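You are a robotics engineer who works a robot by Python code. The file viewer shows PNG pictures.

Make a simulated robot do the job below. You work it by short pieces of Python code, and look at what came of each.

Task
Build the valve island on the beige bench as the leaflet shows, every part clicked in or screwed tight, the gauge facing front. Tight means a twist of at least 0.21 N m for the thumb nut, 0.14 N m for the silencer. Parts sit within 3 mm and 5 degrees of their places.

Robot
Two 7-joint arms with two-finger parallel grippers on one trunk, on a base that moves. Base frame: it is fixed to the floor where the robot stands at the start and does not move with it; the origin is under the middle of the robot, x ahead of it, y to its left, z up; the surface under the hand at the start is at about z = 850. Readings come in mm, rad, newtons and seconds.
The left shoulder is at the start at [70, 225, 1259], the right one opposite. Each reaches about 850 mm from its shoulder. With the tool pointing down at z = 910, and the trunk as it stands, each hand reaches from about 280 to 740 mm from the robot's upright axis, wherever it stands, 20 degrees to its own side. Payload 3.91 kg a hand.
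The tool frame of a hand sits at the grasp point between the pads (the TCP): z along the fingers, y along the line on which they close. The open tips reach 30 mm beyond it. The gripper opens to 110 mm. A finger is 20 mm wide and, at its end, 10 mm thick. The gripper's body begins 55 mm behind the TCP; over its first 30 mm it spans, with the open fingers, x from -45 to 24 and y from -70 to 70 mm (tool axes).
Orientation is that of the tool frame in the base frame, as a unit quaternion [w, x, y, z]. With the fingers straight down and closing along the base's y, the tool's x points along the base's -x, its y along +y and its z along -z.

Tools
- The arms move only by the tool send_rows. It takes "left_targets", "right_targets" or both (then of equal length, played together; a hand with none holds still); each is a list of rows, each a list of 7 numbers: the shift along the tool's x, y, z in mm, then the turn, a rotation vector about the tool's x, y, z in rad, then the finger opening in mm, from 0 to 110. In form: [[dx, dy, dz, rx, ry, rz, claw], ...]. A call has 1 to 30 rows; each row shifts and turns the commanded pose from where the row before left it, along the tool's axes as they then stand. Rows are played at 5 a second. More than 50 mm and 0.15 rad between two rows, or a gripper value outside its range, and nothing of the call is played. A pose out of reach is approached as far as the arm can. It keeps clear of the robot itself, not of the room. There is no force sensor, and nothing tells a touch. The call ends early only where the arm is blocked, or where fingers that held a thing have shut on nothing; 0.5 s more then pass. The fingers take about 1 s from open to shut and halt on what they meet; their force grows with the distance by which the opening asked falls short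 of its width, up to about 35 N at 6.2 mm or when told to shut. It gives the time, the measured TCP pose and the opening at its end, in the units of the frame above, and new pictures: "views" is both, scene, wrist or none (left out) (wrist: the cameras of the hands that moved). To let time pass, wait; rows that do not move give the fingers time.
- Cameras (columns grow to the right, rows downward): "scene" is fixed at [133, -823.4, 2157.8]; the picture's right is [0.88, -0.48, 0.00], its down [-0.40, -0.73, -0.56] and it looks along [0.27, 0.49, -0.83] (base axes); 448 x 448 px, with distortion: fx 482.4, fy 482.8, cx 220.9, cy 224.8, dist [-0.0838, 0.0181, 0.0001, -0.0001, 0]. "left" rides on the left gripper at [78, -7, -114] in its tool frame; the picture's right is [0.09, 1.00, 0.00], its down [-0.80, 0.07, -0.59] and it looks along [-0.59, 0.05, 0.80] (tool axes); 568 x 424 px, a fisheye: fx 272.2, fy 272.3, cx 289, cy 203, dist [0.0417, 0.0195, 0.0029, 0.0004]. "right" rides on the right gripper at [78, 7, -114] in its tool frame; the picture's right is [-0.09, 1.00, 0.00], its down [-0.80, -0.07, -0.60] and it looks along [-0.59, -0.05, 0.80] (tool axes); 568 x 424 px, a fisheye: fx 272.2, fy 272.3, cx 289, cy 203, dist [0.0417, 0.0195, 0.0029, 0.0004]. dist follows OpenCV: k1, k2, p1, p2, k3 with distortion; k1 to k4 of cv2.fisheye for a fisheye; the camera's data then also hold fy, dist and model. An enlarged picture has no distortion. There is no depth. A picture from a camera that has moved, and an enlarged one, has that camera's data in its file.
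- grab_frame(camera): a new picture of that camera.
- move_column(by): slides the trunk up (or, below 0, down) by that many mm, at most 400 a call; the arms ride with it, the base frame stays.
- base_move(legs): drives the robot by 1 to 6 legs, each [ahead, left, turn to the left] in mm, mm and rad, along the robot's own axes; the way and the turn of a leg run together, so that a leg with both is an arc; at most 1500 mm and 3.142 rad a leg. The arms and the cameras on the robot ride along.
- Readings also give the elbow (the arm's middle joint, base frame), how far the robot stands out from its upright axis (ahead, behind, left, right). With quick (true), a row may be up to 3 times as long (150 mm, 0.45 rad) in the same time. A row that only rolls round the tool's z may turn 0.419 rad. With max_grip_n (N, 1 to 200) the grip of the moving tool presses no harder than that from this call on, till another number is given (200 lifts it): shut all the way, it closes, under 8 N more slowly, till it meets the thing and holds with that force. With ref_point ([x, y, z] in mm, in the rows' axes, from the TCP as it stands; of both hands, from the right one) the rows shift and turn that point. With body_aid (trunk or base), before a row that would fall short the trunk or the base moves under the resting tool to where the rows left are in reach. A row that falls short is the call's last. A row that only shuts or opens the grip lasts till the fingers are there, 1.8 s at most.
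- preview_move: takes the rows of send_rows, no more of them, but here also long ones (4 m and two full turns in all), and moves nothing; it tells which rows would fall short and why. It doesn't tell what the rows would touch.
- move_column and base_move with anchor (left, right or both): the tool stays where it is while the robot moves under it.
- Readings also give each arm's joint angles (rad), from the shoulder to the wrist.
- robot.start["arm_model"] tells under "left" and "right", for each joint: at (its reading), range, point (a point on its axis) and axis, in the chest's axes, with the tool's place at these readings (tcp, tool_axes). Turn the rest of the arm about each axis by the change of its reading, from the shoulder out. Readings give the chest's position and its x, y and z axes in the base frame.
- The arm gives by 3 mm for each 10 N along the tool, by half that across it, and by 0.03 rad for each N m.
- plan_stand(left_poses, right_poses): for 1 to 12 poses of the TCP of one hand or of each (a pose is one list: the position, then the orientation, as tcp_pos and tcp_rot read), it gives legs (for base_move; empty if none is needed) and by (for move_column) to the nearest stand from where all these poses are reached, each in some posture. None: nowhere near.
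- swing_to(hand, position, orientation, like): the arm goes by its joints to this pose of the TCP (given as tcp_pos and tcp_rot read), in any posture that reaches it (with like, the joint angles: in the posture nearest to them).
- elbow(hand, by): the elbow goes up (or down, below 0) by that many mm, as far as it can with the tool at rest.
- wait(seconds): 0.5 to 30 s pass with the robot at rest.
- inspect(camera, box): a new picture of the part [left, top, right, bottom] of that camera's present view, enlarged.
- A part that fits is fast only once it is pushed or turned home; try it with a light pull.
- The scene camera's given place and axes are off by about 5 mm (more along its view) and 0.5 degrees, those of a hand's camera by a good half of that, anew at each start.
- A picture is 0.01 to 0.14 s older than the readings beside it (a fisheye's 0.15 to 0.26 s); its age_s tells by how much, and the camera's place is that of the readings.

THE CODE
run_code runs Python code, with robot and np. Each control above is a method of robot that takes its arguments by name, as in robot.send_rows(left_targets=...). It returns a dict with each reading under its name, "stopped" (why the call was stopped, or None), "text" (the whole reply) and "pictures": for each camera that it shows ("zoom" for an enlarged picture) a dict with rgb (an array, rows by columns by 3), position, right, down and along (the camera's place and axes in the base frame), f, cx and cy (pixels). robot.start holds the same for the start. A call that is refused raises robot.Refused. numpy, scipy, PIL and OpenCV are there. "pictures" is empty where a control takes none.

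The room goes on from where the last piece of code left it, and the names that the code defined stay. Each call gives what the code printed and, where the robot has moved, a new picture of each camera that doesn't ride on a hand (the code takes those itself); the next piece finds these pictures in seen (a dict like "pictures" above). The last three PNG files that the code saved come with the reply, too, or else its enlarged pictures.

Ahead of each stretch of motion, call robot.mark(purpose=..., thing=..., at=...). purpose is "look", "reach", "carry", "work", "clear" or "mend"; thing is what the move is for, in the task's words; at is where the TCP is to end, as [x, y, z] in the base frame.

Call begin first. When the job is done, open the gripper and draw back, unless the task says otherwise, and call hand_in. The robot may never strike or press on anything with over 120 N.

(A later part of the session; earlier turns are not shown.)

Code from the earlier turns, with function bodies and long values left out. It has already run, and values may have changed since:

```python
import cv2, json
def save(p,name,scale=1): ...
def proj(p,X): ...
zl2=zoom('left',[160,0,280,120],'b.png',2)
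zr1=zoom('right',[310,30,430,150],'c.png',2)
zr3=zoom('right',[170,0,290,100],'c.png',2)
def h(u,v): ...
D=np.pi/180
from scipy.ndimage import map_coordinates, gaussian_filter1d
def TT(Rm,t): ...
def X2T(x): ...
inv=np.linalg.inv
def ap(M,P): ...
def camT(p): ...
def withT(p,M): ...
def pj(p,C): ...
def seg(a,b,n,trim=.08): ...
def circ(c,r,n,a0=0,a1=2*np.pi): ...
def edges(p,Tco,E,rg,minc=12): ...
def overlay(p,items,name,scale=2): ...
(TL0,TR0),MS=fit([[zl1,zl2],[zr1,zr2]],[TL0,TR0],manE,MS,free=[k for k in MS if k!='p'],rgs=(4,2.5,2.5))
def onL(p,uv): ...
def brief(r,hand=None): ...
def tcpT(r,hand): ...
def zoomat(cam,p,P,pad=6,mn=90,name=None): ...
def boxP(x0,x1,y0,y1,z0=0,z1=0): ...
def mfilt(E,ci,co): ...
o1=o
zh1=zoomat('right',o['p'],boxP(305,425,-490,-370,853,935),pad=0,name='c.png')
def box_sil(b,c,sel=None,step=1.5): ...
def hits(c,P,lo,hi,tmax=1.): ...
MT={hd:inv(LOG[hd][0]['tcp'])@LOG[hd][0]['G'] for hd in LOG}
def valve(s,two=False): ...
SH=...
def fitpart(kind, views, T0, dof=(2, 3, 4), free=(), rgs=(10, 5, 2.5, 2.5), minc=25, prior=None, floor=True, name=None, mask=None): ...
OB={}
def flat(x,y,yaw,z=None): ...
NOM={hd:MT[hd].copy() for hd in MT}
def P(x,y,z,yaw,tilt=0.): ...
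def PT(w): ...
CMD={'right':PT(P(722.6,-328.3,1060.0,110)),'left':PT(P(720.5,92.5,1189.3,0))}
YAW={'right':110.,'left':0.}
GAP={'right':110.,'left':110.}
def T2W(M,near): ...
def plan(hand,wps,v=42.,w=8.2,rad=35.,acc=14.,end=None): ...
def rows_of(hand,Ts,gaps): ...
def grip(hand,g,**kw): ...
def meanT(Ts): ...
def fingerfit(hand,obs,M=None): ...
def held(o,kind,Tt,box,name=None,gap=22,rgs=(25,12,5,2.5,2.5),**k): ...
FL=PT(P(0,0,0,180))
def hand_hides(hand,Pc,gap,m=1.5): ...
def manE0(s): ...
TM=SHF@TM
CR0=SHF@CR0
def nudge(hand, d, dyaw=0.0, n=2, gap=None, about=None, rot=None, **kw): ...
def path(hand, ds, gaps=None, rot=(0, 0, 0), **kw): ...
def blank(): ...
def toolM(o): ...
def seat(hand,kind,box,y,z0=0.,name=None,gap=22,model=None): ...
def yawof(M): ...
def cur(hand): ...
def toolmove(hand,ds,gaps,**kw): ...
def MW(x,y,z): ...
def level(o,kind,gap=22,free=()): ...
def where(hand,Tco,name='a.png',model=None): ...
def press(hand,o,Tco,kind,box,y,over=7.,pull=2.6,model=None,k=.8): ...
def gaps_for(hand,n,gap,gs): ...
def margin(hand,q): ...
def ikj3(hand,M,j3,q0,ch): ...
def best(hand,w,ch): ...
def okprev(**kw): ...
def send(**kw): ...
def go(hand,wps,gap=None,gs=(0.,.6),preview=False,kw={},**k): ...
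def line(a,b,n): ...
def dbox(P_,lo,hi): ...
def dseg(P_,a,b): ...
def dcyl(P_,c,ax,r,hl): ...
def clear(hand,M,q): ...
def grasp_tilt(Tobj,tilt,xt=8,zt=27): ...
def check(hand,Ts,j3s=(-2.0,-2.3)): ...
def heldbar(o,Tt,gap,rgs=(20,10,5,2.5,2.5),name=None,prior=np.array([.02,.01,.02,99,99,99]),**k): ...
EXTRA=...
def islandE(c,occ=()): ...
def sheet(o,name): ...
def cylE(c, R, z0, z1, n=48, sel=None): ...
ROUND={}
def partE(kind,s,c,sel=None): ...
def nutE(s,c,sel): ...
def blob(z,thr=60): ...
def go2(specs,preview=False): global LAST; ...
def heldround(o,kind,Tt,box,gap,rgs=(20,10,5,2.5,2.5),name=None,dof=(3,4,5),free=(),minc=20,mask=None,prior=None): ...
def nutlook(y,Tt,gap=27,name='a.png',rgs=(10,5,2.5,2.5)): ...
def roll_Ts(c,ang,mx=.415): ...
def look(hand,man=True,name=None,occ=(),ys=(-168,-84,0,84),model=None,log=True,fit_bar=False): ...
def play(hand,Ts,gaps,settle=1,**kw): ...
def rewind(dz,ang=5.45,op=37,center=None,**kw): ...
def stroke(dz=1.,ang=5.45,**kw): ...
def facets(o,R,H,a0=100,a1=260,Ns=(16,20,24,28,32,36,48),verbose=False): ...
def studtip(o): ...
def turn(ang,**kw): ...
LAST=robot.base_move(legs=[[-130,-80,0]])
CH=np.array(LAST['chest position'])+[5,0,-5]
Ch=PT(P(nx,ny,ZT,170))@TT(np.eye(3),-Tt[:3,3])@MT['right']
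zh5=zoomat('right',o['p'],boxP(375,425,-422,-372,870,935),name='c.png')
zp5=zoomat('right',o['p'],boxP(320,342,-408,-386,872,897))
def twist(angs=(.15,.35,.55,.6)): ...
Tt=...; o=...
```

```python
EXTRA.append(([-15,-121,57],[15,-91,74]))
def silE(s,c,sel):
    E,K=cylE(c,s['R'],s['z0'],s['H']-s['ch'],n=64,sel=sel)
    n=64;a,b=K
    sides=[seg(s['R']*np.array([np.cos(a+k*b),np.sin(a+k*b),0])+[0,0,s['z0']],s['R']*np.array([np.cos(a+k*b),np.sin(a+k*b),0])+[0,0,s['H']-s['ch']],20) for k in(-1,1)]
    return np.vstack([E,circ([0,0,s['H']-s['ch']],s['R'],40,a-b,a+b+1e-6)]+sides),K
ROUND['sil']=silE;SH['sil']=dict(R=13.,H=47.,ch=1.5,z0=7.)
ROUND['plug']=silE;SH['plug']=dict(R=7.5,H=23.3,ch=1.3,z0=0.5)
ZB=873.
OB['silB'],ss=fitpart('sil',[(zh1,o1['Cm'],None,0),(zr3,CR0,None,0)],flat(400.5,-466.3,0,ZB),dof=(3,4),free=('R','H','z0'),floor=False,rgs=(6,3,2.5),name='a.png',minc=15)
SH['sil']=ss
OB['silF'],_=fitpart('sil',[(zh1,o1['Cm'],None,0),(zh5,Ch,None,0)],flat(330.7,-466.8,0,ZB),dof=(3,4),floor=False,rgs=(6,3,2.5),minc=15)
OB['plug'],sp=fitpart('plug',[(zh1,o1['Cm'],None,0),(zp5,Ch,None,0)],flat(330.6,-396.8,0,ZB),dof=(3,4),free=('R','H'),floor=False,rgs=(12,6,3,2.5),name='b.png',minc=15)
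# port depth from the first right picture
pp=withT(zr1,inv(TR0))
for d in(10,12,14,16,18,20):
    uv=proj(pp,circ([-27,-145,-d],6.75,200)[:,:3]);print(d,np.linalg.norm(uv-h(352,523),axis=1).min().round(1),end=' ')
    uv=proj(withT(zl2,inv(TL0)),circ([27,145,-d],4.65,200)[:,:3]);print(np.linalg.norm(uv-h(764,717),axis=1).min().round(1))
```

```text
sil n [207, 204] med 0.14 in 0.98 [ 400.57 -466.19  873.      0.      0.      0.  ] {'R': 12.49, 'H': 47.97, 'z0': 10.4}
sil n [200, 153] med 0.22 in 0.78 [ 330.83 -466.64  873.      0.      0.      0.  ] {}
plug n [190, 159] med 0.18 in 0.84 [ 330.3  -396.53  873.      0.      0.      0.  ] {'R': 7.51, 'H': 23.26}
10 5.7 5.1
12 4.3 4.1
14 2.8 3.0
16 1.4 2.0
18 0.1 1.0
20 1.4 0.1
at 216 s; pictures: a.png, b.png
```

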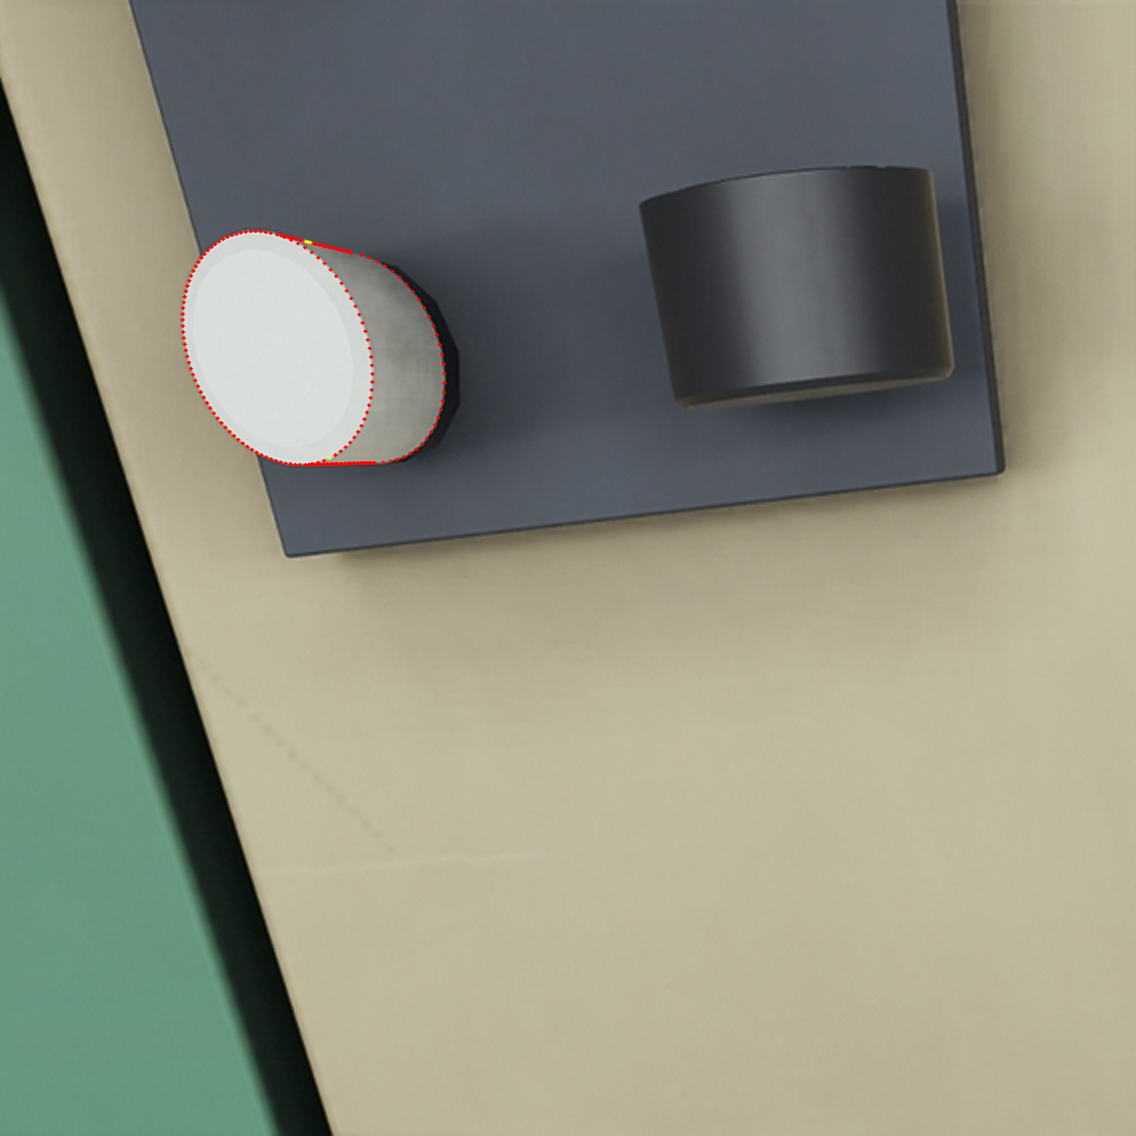

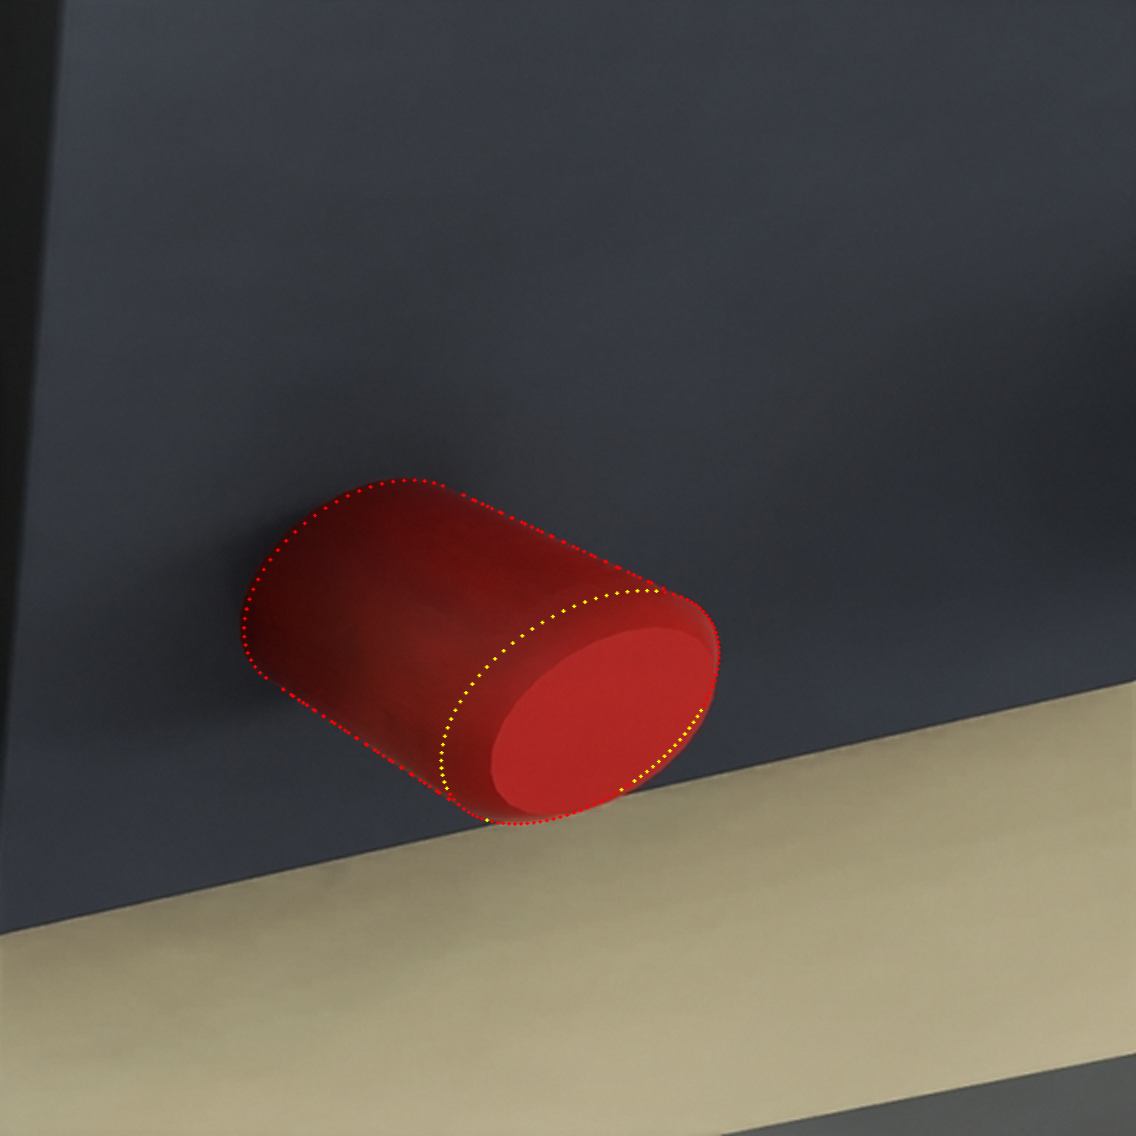

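```python
SH['plug']=sp
robot.mark(purpose='clear',thing='second thumb nut',at=[514,-237,1020])
grip('right',40,settle=0)
sx,sy=OB['silB'][:2,3];wg=P(sx,sy,ZB+61,165);c=cur('right')
robot.mark(purpose='reach',thing='first silencer',at=list(map(float,wg[:3])))
go('right',[c+[0,0,42,5,0],wg+[0,0,70,-10,0],wg+[0,0,20,0,0]],kw=dict(settle=3),w=8.4,rad=30)
o=look('right',man=False,name='a.png')
SB=boxP(-13,13,-13,13,-10,48)
Tt=heldround(o,'sil',FL@TT(np.eye(3),[0,0,-81]),SB,40,name='b.png',minc=15)
Ch6=PT(P(sx,sy,ZB,165))@TT(np.eye(3),-Tt[:3,3])@MT['right']
zh6=zoomat('right',o['p'],boxP(385,415,-418,-375,872,930),name='c.png')
```

```text
right [ 514.9 -238.7  979.6] yaw,tx,ty [15.29 -0.24  0.08] gap 40.5 q [ 1.47  0.64 -1.79  1.64 -1.3  -0.1   2.3 ] el [ 357.9 -464.5 1323.3]
t 217.1 stopped None chest [  37.9  -78.7 1353.1]
  rows 1 meas-cmd [ 0.5 -1.9 -0.1] [ 0.21  0.14 -0.36]
right [ 402.5 -465.4  957. ] yaw,tx,ty [165.05  -0.08   0.24] gap 40.5 q [ 1.71  1.39 -2.18  1.92 -1.11 -0.14 -0.81] el [ 181.5 -594.2 1352.1]
t 222.9 stopped None chest [  36.3  -79.4 1352.8]
  rows 25 meas-cmd [1.93 0.79 3.  ] [-0.14 -0.21 -0.05]
sil n [190] med 0.3 in 0.92 [ -1.87   0.37  85.04 180.    -0.     0.  ] {}
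at 223 s; pictures: scene, a.png, b.png, c.png
```

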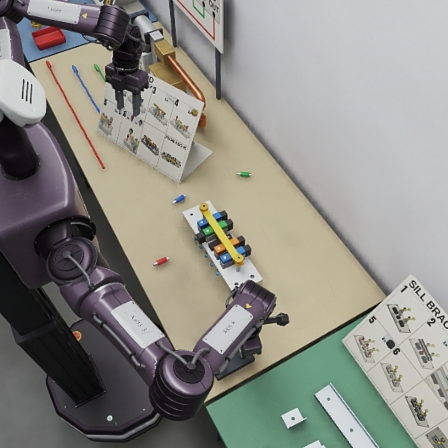

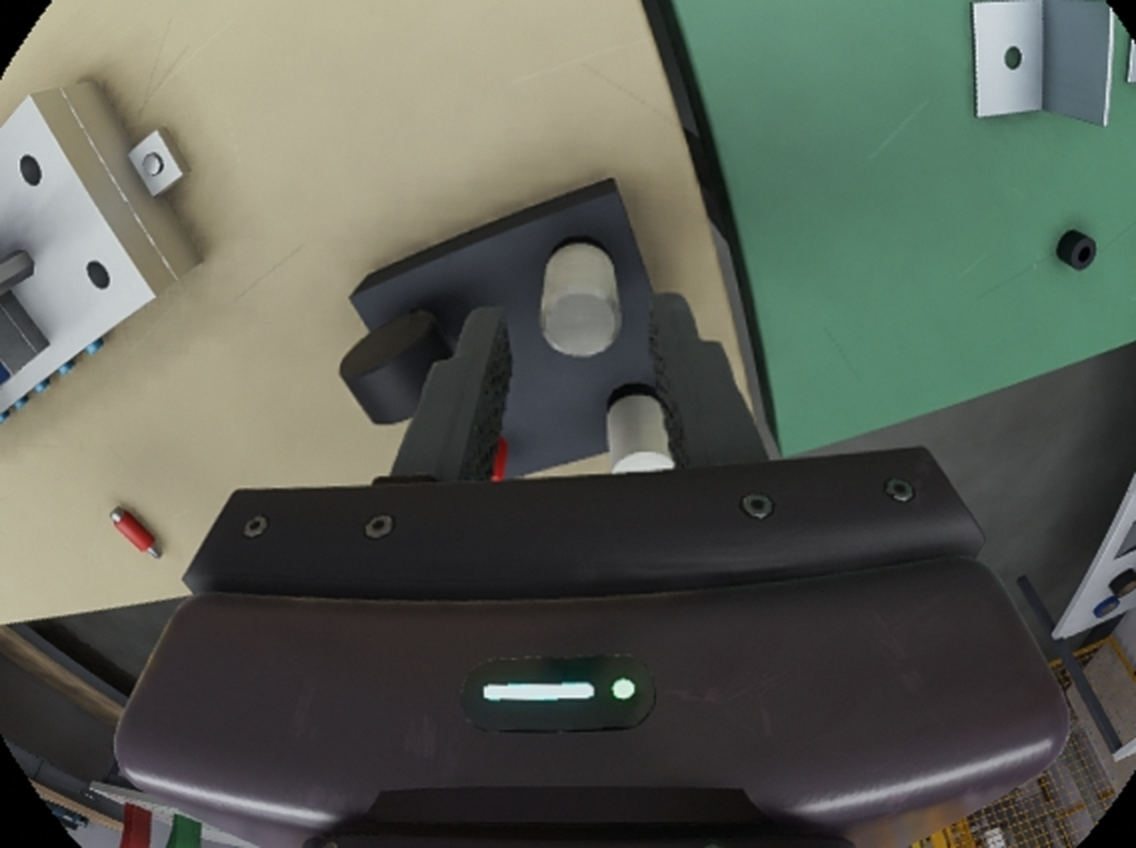

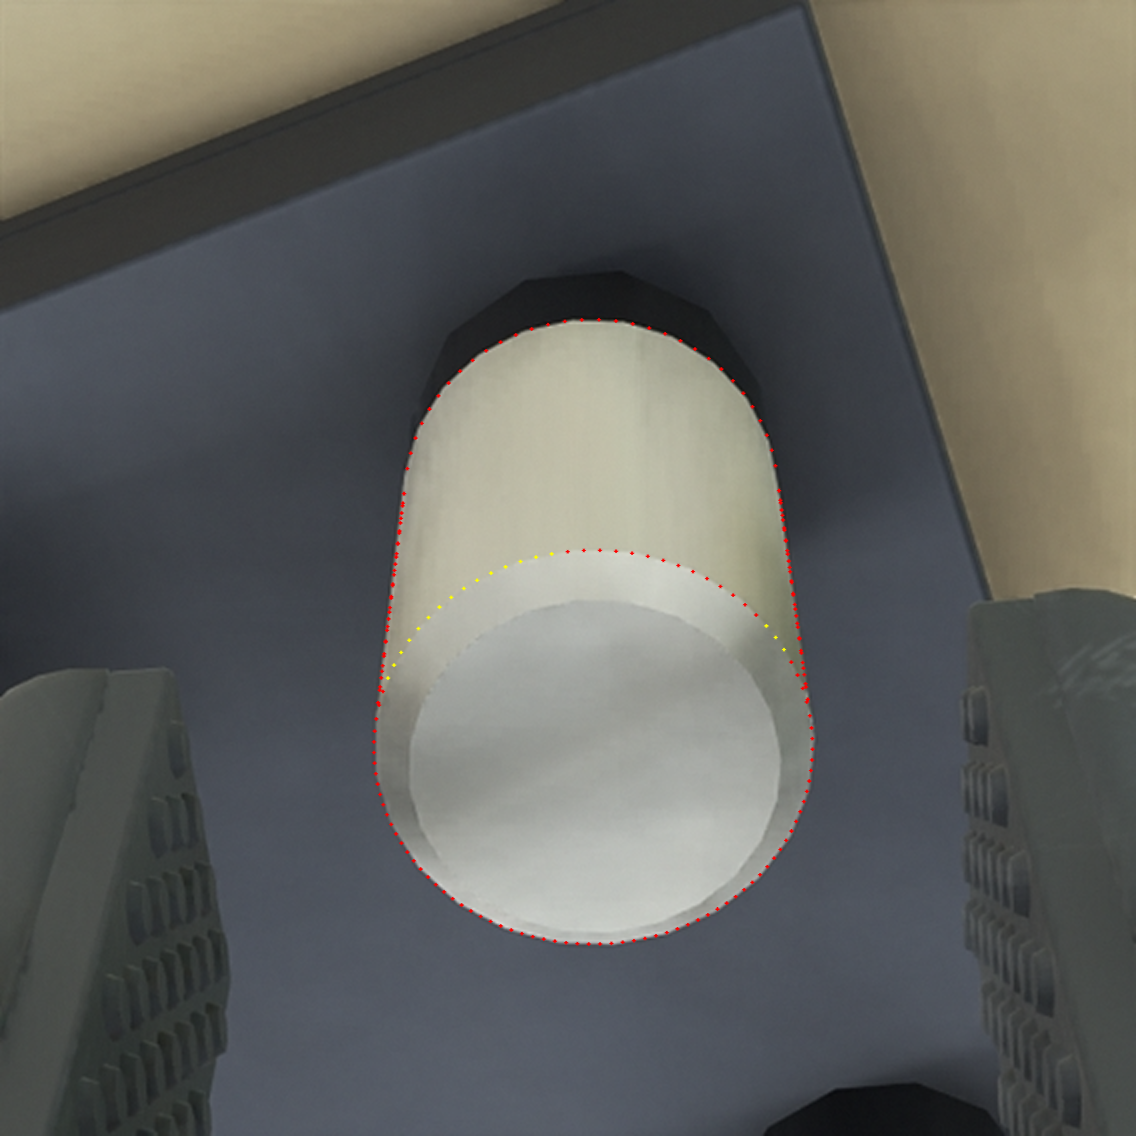

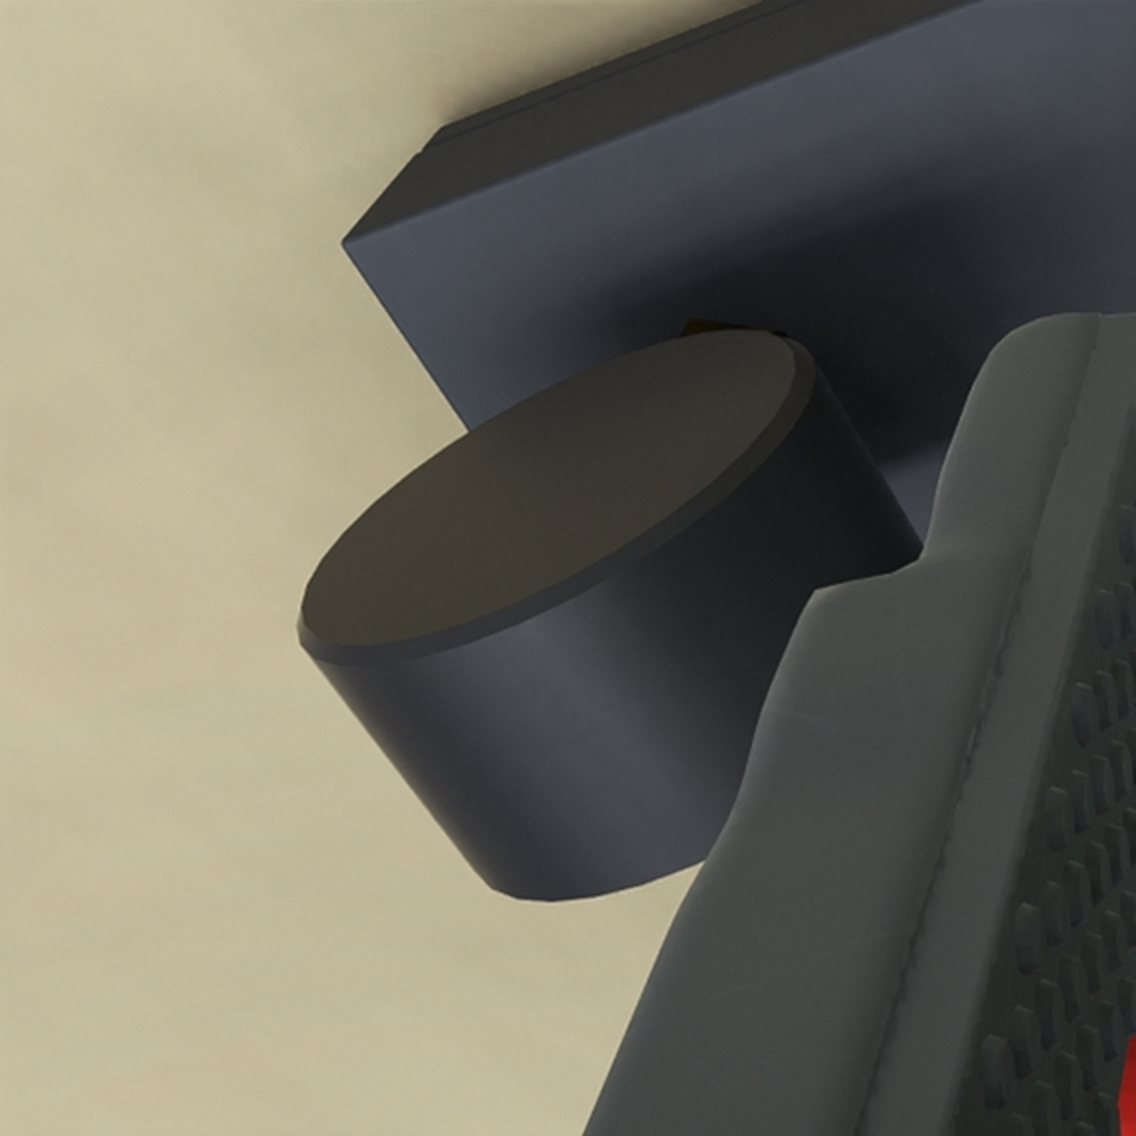

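```python
toolmove('right',[[-1.6,.3,8],[-1.6,.3,17],[-1.6,.3,23],[-1.6,.3,23],[-1.6,.3,23]],[40,40,40,40,0],settle=0)
t=MW(27,-145,21+61);wp=P(*t,303);c=cur('right');print(best('right',wp,CH))
robot.mark(purpose='carry',thing='first silencer',at=list(map(float,t)))
def liftgo(h0,wps,**k):
    c0=CMD['right'].copy();up=[TT(np.eye(3),[0,0,z])@c0 for z in h0];CMD['right']=up[-1]
    Ts,_=plan('right',wps,**k);CMD['right']=c0;Ts=up+Ts
    return play('right',Ts,[GAP['right']]*len(Ts),settle=3)
liftgo((5,15,27),[P(c[0]+25,c[1]+5,1005,185),wp+[0,-8,35,-10,0],wp],w=8.4,rad=25)
def sillook(x,Tt,gap=25,name='a.png',rgs=(10,5,2.5,2.5),zt=75,dof=(3,4,5)):
    o=look('right',occ=[([x-14,-159,0],[x+14,-131,zt])],ys=(-168,-84,0))
    Tt=heldround(o,'sil',Tt,SB,gap,rgs=rgs,minc=12,dof=dof);save(o['zp'],name);o['yaw']=T2W(TM@toolM(o),YAW['right'])[3];print('  yaw-cmd',round(o['yaw']-YAW['right'],2));return o,Tt
o,Tt=sillook(27,FL@TT(np.eye(3),[0,0,-61.5]),rgs=(20,10,5,2.5,2.5))
overlay(o['zp'],[(o['Tco'],partE('sil',SH['sil'],inv(o['Tco'])[:3,3])[0],(255,0,0))],'a.png')
heldround(o,'sil',Tt,SB,25,dof=(0,1,3,4,5),minc=12)
print(LAST["right joints allow a turn about the tool's z of"])
```

```text
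right [ 399.8 -466.3  934. ] yaw,tx,ty [165.05  -0.08   0.24] gap 23.3 q [ 1.6   1.36 -2.15  1.89 -1.05 -0.16 -0.83] el [ 187.1 -592.7 1342.7]
t 224.5 stopped None chest [  37.4  -79.1 1352.1]
  rows 5 meas-cmd [ 0.85 -0.23  3.  ] [-0.14 -0.21 -0.05]
(np.float64(0.3656299999999999), array([ 1.74,  0.58, -2.2 ,  1.58, -1.03,  0.14, -2.73]))
right [ 542.7 -275.8  972.8] yaw,tx,ty [-56.87  -0.11  -0.2 ] gap 23.3 q [ 1.69  0.62 -2.13  1.57 -1.08  0.09 -2.76] el [ 361.7 -460.2 1372.7]
t 230.4 stopped None chest [  38.7  -78.6 1350.2]
  rows 26 meas-cmd [ 1.12 -0.13  1.7 ] [-0.11 -0.2  -0.13]
island n 323 med 0.24 in 0.96 seen [ 513.28 -131.19  890.1     0.07   -0.04    0.47] tool-cmd [ 1.08 -0.34  1.03]
sil n [113] med 0.22 in 0.96 [  1.36   0.    61.05 180.    -0.     0.  ] {}
  part in manifold [  27.53 -144.38   21.98] axis [-0.17  0.16]
  yaw-cmd -0.11
sil n [113] med 0.19 in 0.97 [  1.39   0.03  61.13 179.91   0.    -0.18] {}
  part in manifold [  27.54 -144.33   21.9 ] axis [-0.18  0.02]
[5.934, -0.349]
at 230 s; pictures: scene, a.png
```

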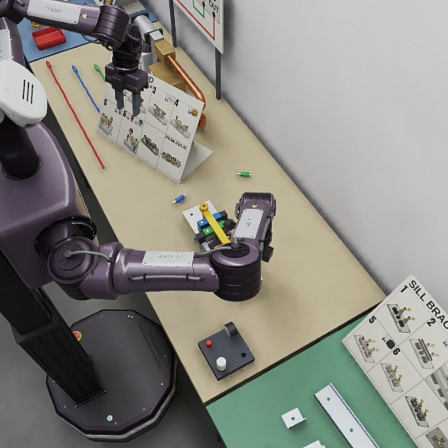

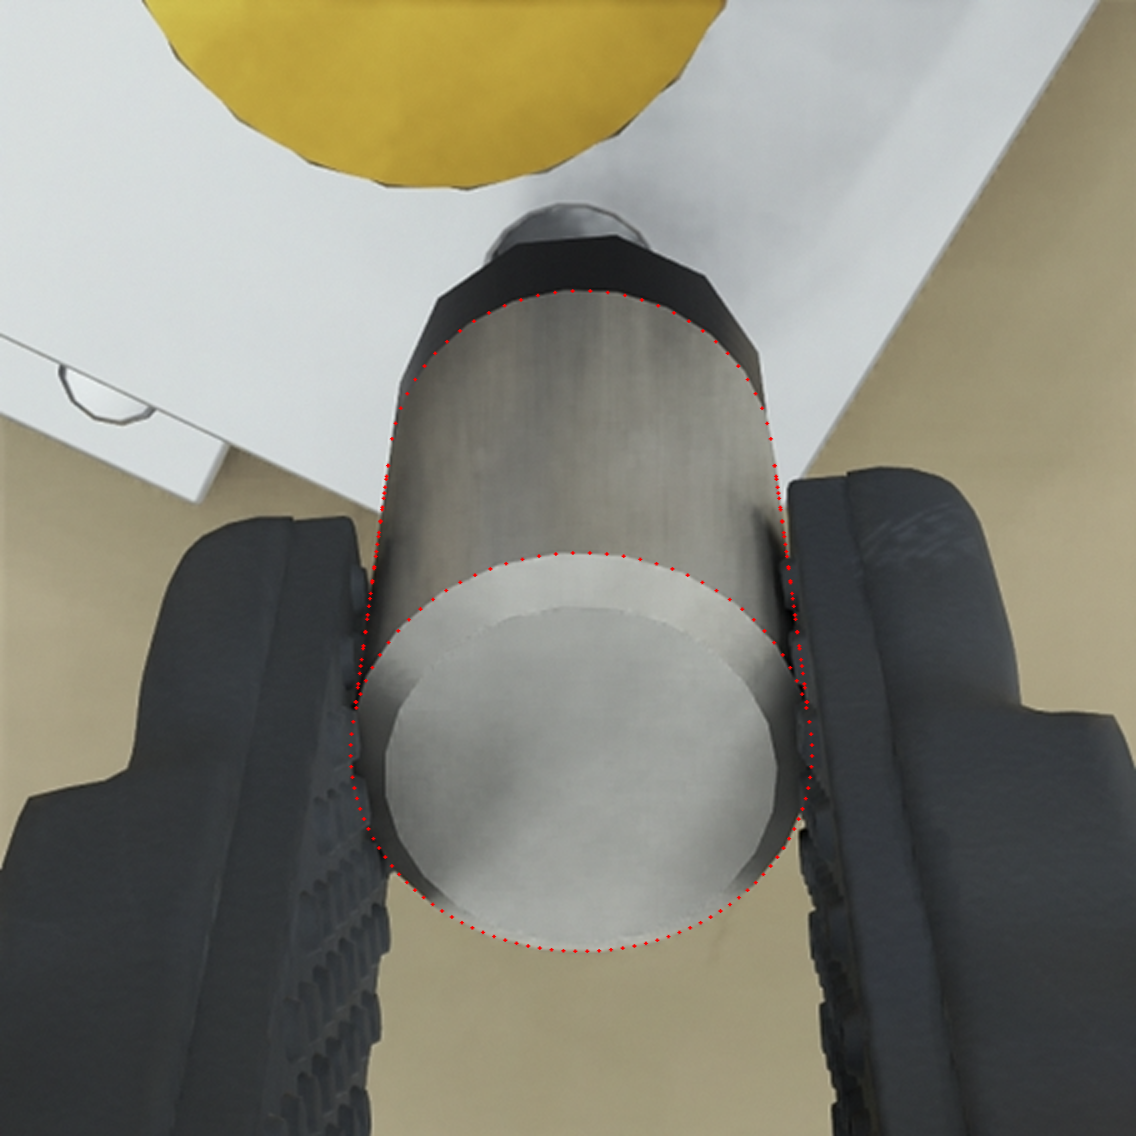

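```python
CMD['right'][:3,3]+=[.6,-.2,.8]
robot.mark(purpose='work',thing='first silencer',at=list(map(float,MW(27,-145,61))))
path('right',[[-.4,-.6,z] for z in(-3,-7,-10,-12.5,-15,-17.5)],settle=3)
o,Tt=sillook(27,Tt,zt=60)
```

```text
right [ 543.  -277.   953.5] yaw,tx,ty [-56.87   0.05  -0.16] gap 23.3 q [ 1.65  0.61 -2.14  1.55 -1.04  0.07 -2.77] el [ 361.7 -458.3 1361.6]
t 232.3 stopped None chest [  40.5  -77.3 1351. ]
  rows 9 meas-cmd [ 1.21 -0.53 -0.9 ] [-0.16 -0.05 -0.13]
island n 315 med 0.21 in 0.96 seen [ 513.53 -131.04  889.01    0.11    0.06    0.46] tool-cmd [ 0.39 -0.18  0.13]
sil n [104] med 0.28 in 0.94 [  1.3   -0.05  61.27 180.    -0.     0.  ] {}
  part in manifold [  27.1  -145.02    4.15] axis [-0.24  0.1 ]
  yaw-cmd -0.11
at 232 s; pictures: scene, a.png
```

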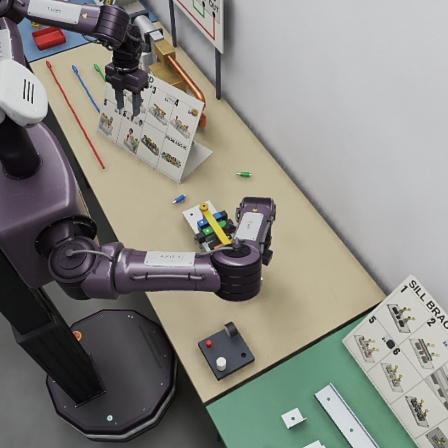

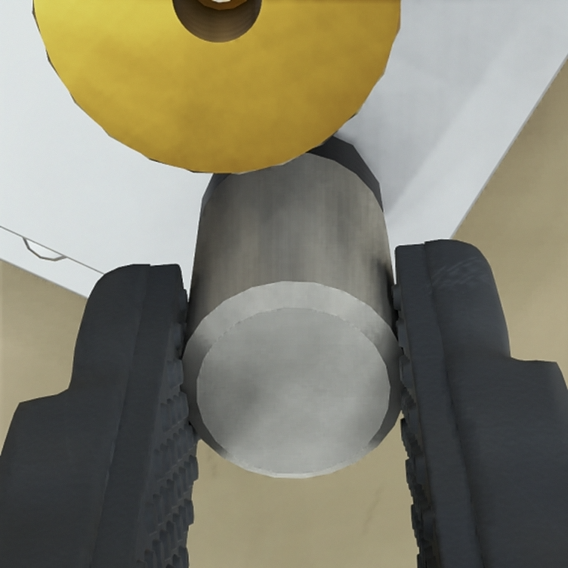

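```python
c2=CMD['right'].copy();c2[:2,3]=MW(26.9,-145,0)[:2];c2[2,3]-=2.2
Ts=[c2]+roll_Ts(c2,5.55);play('right',Ts,[0]*len(Ts),settle=3)
o,Tt=sillook(27,Tt,zt=55)
def phase12(o):
    z=o['zp'];Tco=o['Tco'];g=cv2.GaussianBlur(z['rgb'].astype(np.float32).sum(2),(0,0),1.);bs=[]
    for ph in np.arange(0,30,.5):
        for R_ in(12.6,12.75,12.9,13.05,13.2):
            a=np.linspace(-65,65,120);r=R_*np.cos(15*D)/np.cos((((a-ph)%30)-15)*D);Pn=np.stack([r*np.cos(a*D),r*np.sin(a*D),0*a+.3],1)
            f=lambda s:map_coordinates(g,pj(z,ap(Tco,Pn*[s,s,1])).T[::-1],order=1)
            bs.append((round(float((f(1.012)-f(.988)).mean()),1),ph,R_))
    return max(bs)
print(phase12(o))
```

```text
right [ 544.  -274.4  953.4] yaw,tx,ty [-14.82   0.1   -0.13] gap 23.3 q [ 1.31  0.68 -1.63  1.47 -1.32 -0.18  2.61] el [ 346.4 -477.  1290.9]
t 236.2 stopped None chest [  39.3  -79.2 1353.6]
  rows 19 meas-cmd [2.52 1.27 1.2 ] [-0.13 -0.1  -0.17]
island n 651 med 0.21 in 0.9 seen [ 513.99 -130.1   889.6     0.14   -0.03    0.49] tool-cmd [ 1.26 -0.2   1.19]
sil n [112] med 0.29 in 0.93 [  1.17  -0.05  61.53 180.    -0.     0.  ] {}
  part in manifold [  27.12 -144.97    2.76] axis [-0.09  0.02]
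  yaw-cmd -0.09
(163.7, np.float64(15.5), 12.6)
at 236 s; pictures: scene, a.png
```

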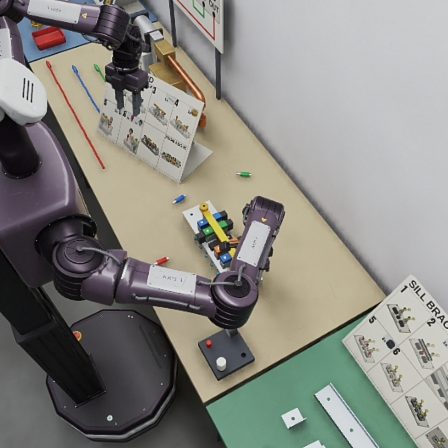

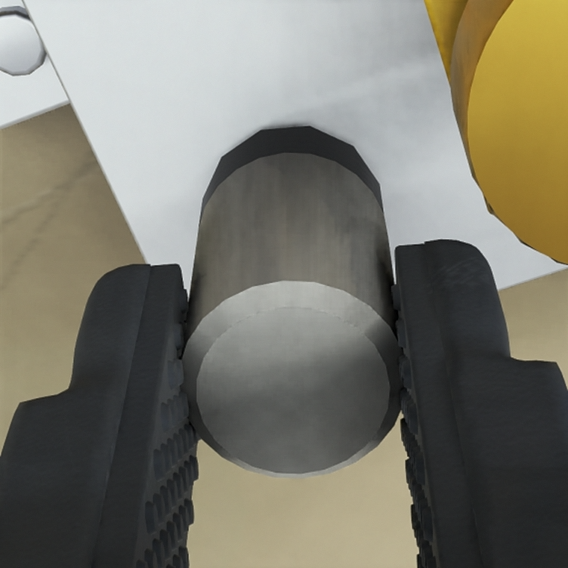

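```python
CMD['right'][:3,3]+=[.6,-.1,.2]
rewind(-1.,5.5,op=30,settle=0,quiet=True,center=MW(27.1,-145.1,0))
stroke(1.,5.5,settle=3)
Tt[2,3]-=-1.;Tt[:2,3]=0
o,Tt=sillook(27,Tt,zt=55,rgs=(20,10,5,2.5,2.5));print(phase12(o))
```

```text
right [ 542.3 -275.   953.4] yaw,tx,ty [-14.7    0.13   0.1 ] gap 23.4 q [ 1.28  0.68 -1.59  1.46 -1.34 -0.2   2.6 ] el [ 341.6 -475.1 1286.3]
t 245.1 stopped None chest [  38.2  -78.5 1354.4]
  rows 20 meas-cmd [0.62 0.77 1.  ] [-0.1   0.13 -0.29]
island n 669 med 0.21 in 0.9 seen [ 513.45 -130.91  890.18    0.17   -0.      0.55] tool-cmd [-0.    0.25  0.49]
sil n [107] med 0.83 in 0.49 [ -0.93  -0.15  64.31 180.    -0.     0.  ] {}
  part in manifold [  27.91 -145.3    -0.52] axis [0.04 0.05]
  yaw-cmd -0.04
(231.1, np.float64(28.5), 12.6)
at 245 s; pictures: scene, a.png
```

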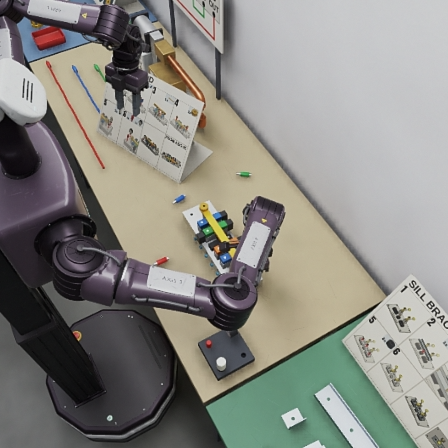

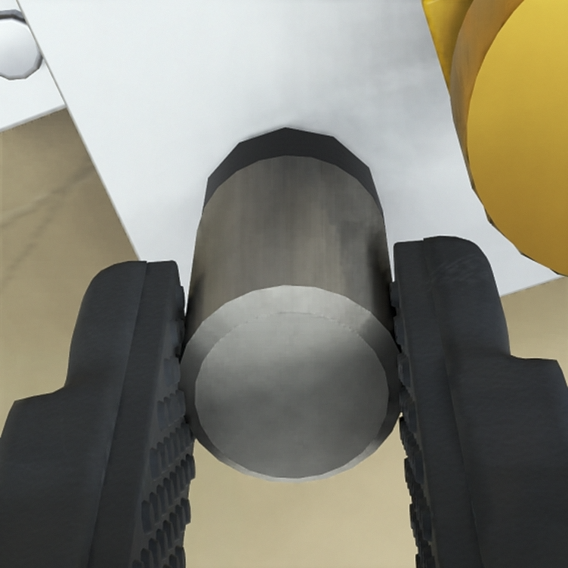

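```python
def silz(o,x,zs=(0,1.5,3,4.5)):
    Cm=inv(o['Tcm']);z=zoomat('right',withT(o['p'],Cm),SB+[x,-145,0],pad=14);bs=[]
    for z0 in np.arange(-1,6,.1):
        Tco=o['Tcm']@flat(x,-145,0,z0);E=partE('sil',SH['sil'],inv(Tco)[:3,3])[0]
        ok,q,n,_,_=edges(z,Tco,E,2.5,10);ok&=~hand_hides('right',ap(Tco,E[:,:3]),24);d=((pj(z,ap(Tco,E[:,:3]))-q)*n).sum(1)[ok];bs.append((np.exp(-d**2).sum(),z0))
    T0=flat(x,-145,YAW['right']-180,max(bs)[1]);T1,_=fitpart('sil',[(z,Cm,'right',24)],T0,dof=(3,4,5),rgs=(3,2.5),floor=False,minc=10)
    o['zp']=z;o['Tco']=o['Tcm']@T1;o['Tmo']=T1;print('  scan z',round(max(bs)[1],2),'phase',phase12(o)[1]);save(z,'a.png');return T1[2,3]
def sl(x):
    o=look('right',occ=[([x-14,-159,0],[x+14,-131,54])],ys=(-168,-84,0));o['z']=silz(o,x);o['lag']=T2W(TM@toolM(o),YAW['right'])[3]-YAW['right'];print('  lag',round(o['lag'],2));return o
silz(o,27)
```

```text
sil n [97] med 0.35 in 0.94 [  27.15 -144.99    1.38    0.      0.    165.01] {}
  scan z 1.7 phase 28.5
at 245 s; pictures: a.png
```

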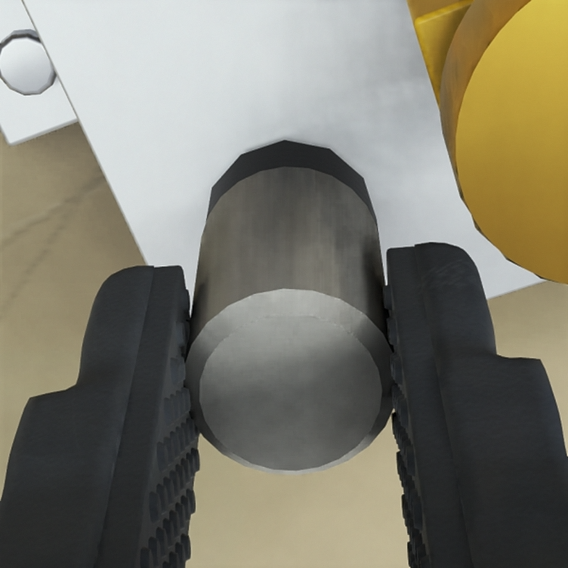

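```python
rewind(0,5.5,op=30,settle=0,quiet=True)
stroke(.8,4.4,settle=3);o=sl(27)
```

```text
right [ 540.6 -275.5  952.2] yaw,tx,ty [48.41 -0.15  0.06] gap 23.3 q [ 1.34  0.68 -1.68  1.47 -1.3  -0.16  1.51] el [ 345.9 -475.6 1296.5]
t 253.5 stopped None chest [  38.8  -77.6 1354.1]
  rows 17 meas-cmd [-1.08  0.27  0.6 ] [ 0.06  0.15 -0.38]
island n 312 med 0.19 in 0.92 seen [ 512.53 -131.26  889.71    0.22   -0.12    0.42] tool-cmd [-0.12  0.2   0.5 ]
sil n [106] med 0.26 in 0.97 [  27.13 -144.85    0.82    0.      0.   -131.97] {}
  scan z 1.2 phase 13.5
  lag 0.24
at 254 s; pictures: scene, a.png
```

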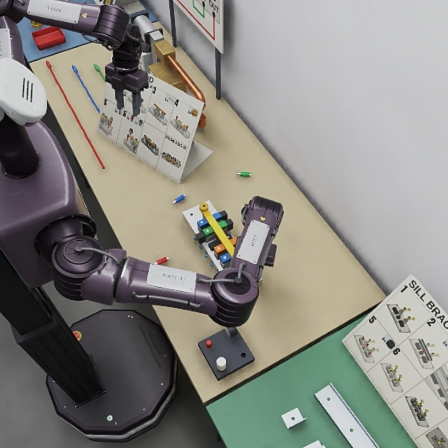

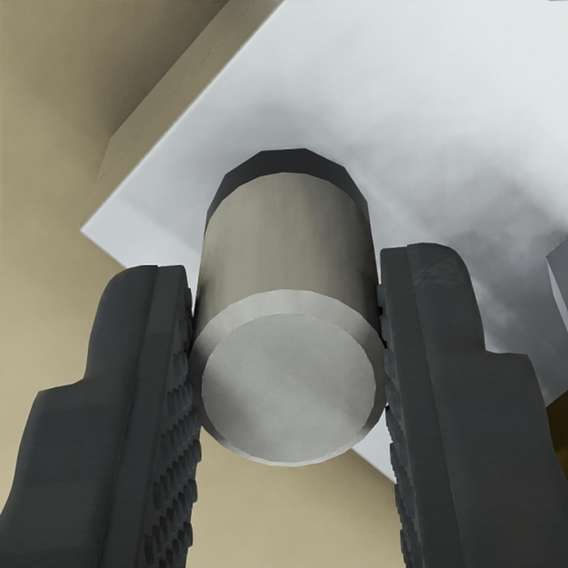

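```python
turn(1.3);o=sl(27)
```

```text
right [ 540.7 -275.5  951.9] yaw,tx,ty [-26.35   0.     0.  ] gap 23.3 q [ 1.28  0.68 -1.58  1.46 -1.34 -0.2   2.79] el [ 339.4 -474.2 1283.7]
t 255.0 stopped None chest [  39.6  -76.7 1354.3]
  rows 7 meas-cmd [-0.98  0.27  0.3 ] [ 0.   0.  -0.1]
island n 666 med 0.22 in 0.91 seen [ 513.26 -131.02  888.81    0.05   -0.06    0.39] tool-cmd [-0.33  0.32  0.3 ]
sil n [99] med 0.22 in 0.92 [  27.09 -145.      0.36    0.      0.    153.55] {}
  scan z 0.5 phase 13.0
  lag -0.05
at 255 s; pictures: scene, a.png
```

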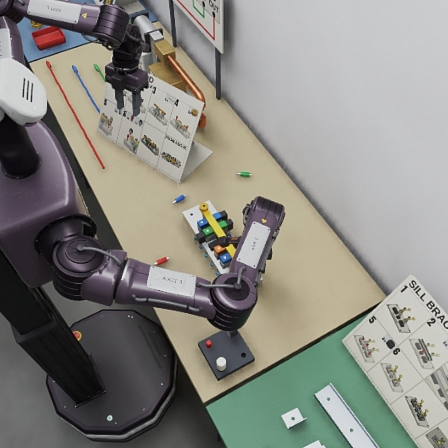

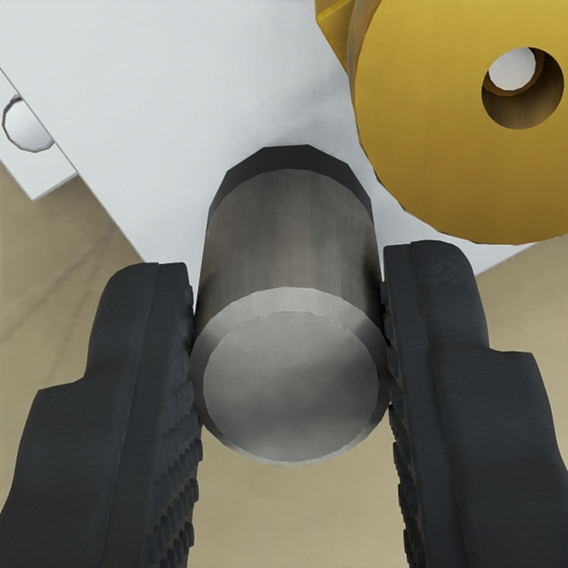

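```python
rewind(0,4.71,op=30,settle=0,quiet=True)
stroke(.3,2.5,settle=3);o=sl(27)
```

```text
right [ 541.9 -277.1  952.1] yaw,tx,ty [100.87   0.02  -0.16] gap 23.5 q [ 1.42  0.67 -1.79  1.49 -1.24 -0.1   0.64] el [ 348.3 -475.  1312. ]
t 261.7 stopped None chest [  39.4  -77.3 1354. ]
  rows 12 meas-cmd [ 0.22 -1.33  0.8 ] [ 0.16  0.01 -0.7 ]
island n 81 med 0.09 in 1.0 seen [ 514.39 -131.99  889.92    0.14   -0.02    0.29] tool-cmd [-0.49  0.31  0.11]
sil n [101] med 0.19 in 0.95 [  26.68 -144.6    -1.07    0.      0.    -79.83] {}
  scan z -0.3 phase 8.0
  lag 0.65
at 262 s; pictures: scene, a.png
```

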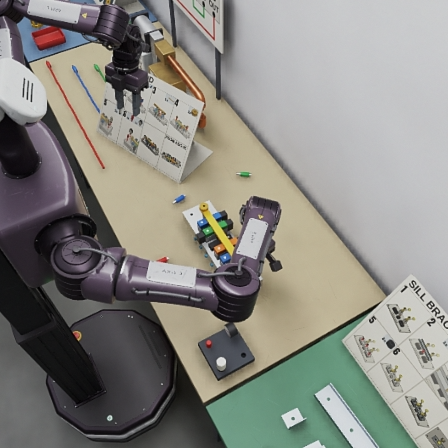

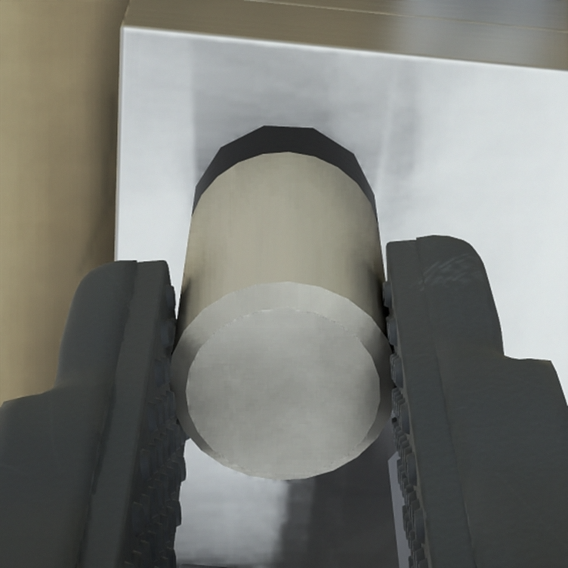

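```python
EXTRA.append(([14,-158,0],[40,-132,49]))
robot.mark(purpose='clear',thing='first silencer',at=[541,-276,1000])
grip('right',30,settle=0)
sx,sy=OB['silF'][:2,3];wg=P(sx,sy,ZB+61,170);c=cur('right')
robot.mark(purpose='reach',thing='second silencer',at=list(map(float,wg[:3])))
go('right',[c+[0,0,48,0,0],wg+[0,0,55,-3,0],wg+[0,0,20,0,0]],gap=40,gs=(.35,.5),kw=dict(settle=3),w=8.4,rad=22)
o=look('right',man=False,name='a.png')
Tt=heldround(o,'sil',FL@TT(np.eye(3),[0,0,-82]),SB,40,name='b.png',minc=12)
```

```text
right [ 541.2 -276.7  952.1] yaw,tx,ty [100.3   -0.41   0.04] gap 30.4 q [ 1.42  0.67 -1.79  1.48 -1.25 -0.1   0.65] el [ 352.7 -473.7 1309.6]
t 262.5 stopped None chest [  38.5  -78.  1353.8]
  rows 1 meas-cmd [-0.48 -0.93  0.8 ] [-0.12  0.4  -0.13]
right [ 331.7 -467.   955. ] yaw,tx,ty [170.24  -0.33   0.14] gap 40.5 q [ 1.52  1.62 -2.04  2.12 -1.12 -0.26 -0.95] el [ 109.5 -605.4 1345.9]
t 266.6 stopped None chest [  36.1  -79.6 1353.1]
  rows 16 meas-cmd [ 0.87 -0.36  1.  ] [-0.35 -0.08 -0.24]
sil n [207] med 0.5 in 0.72 [ -0.05  -1.83  82.26 180.    -0.     0.  ] {}
at 267 s; pictures: scene, a.png, b.png
```

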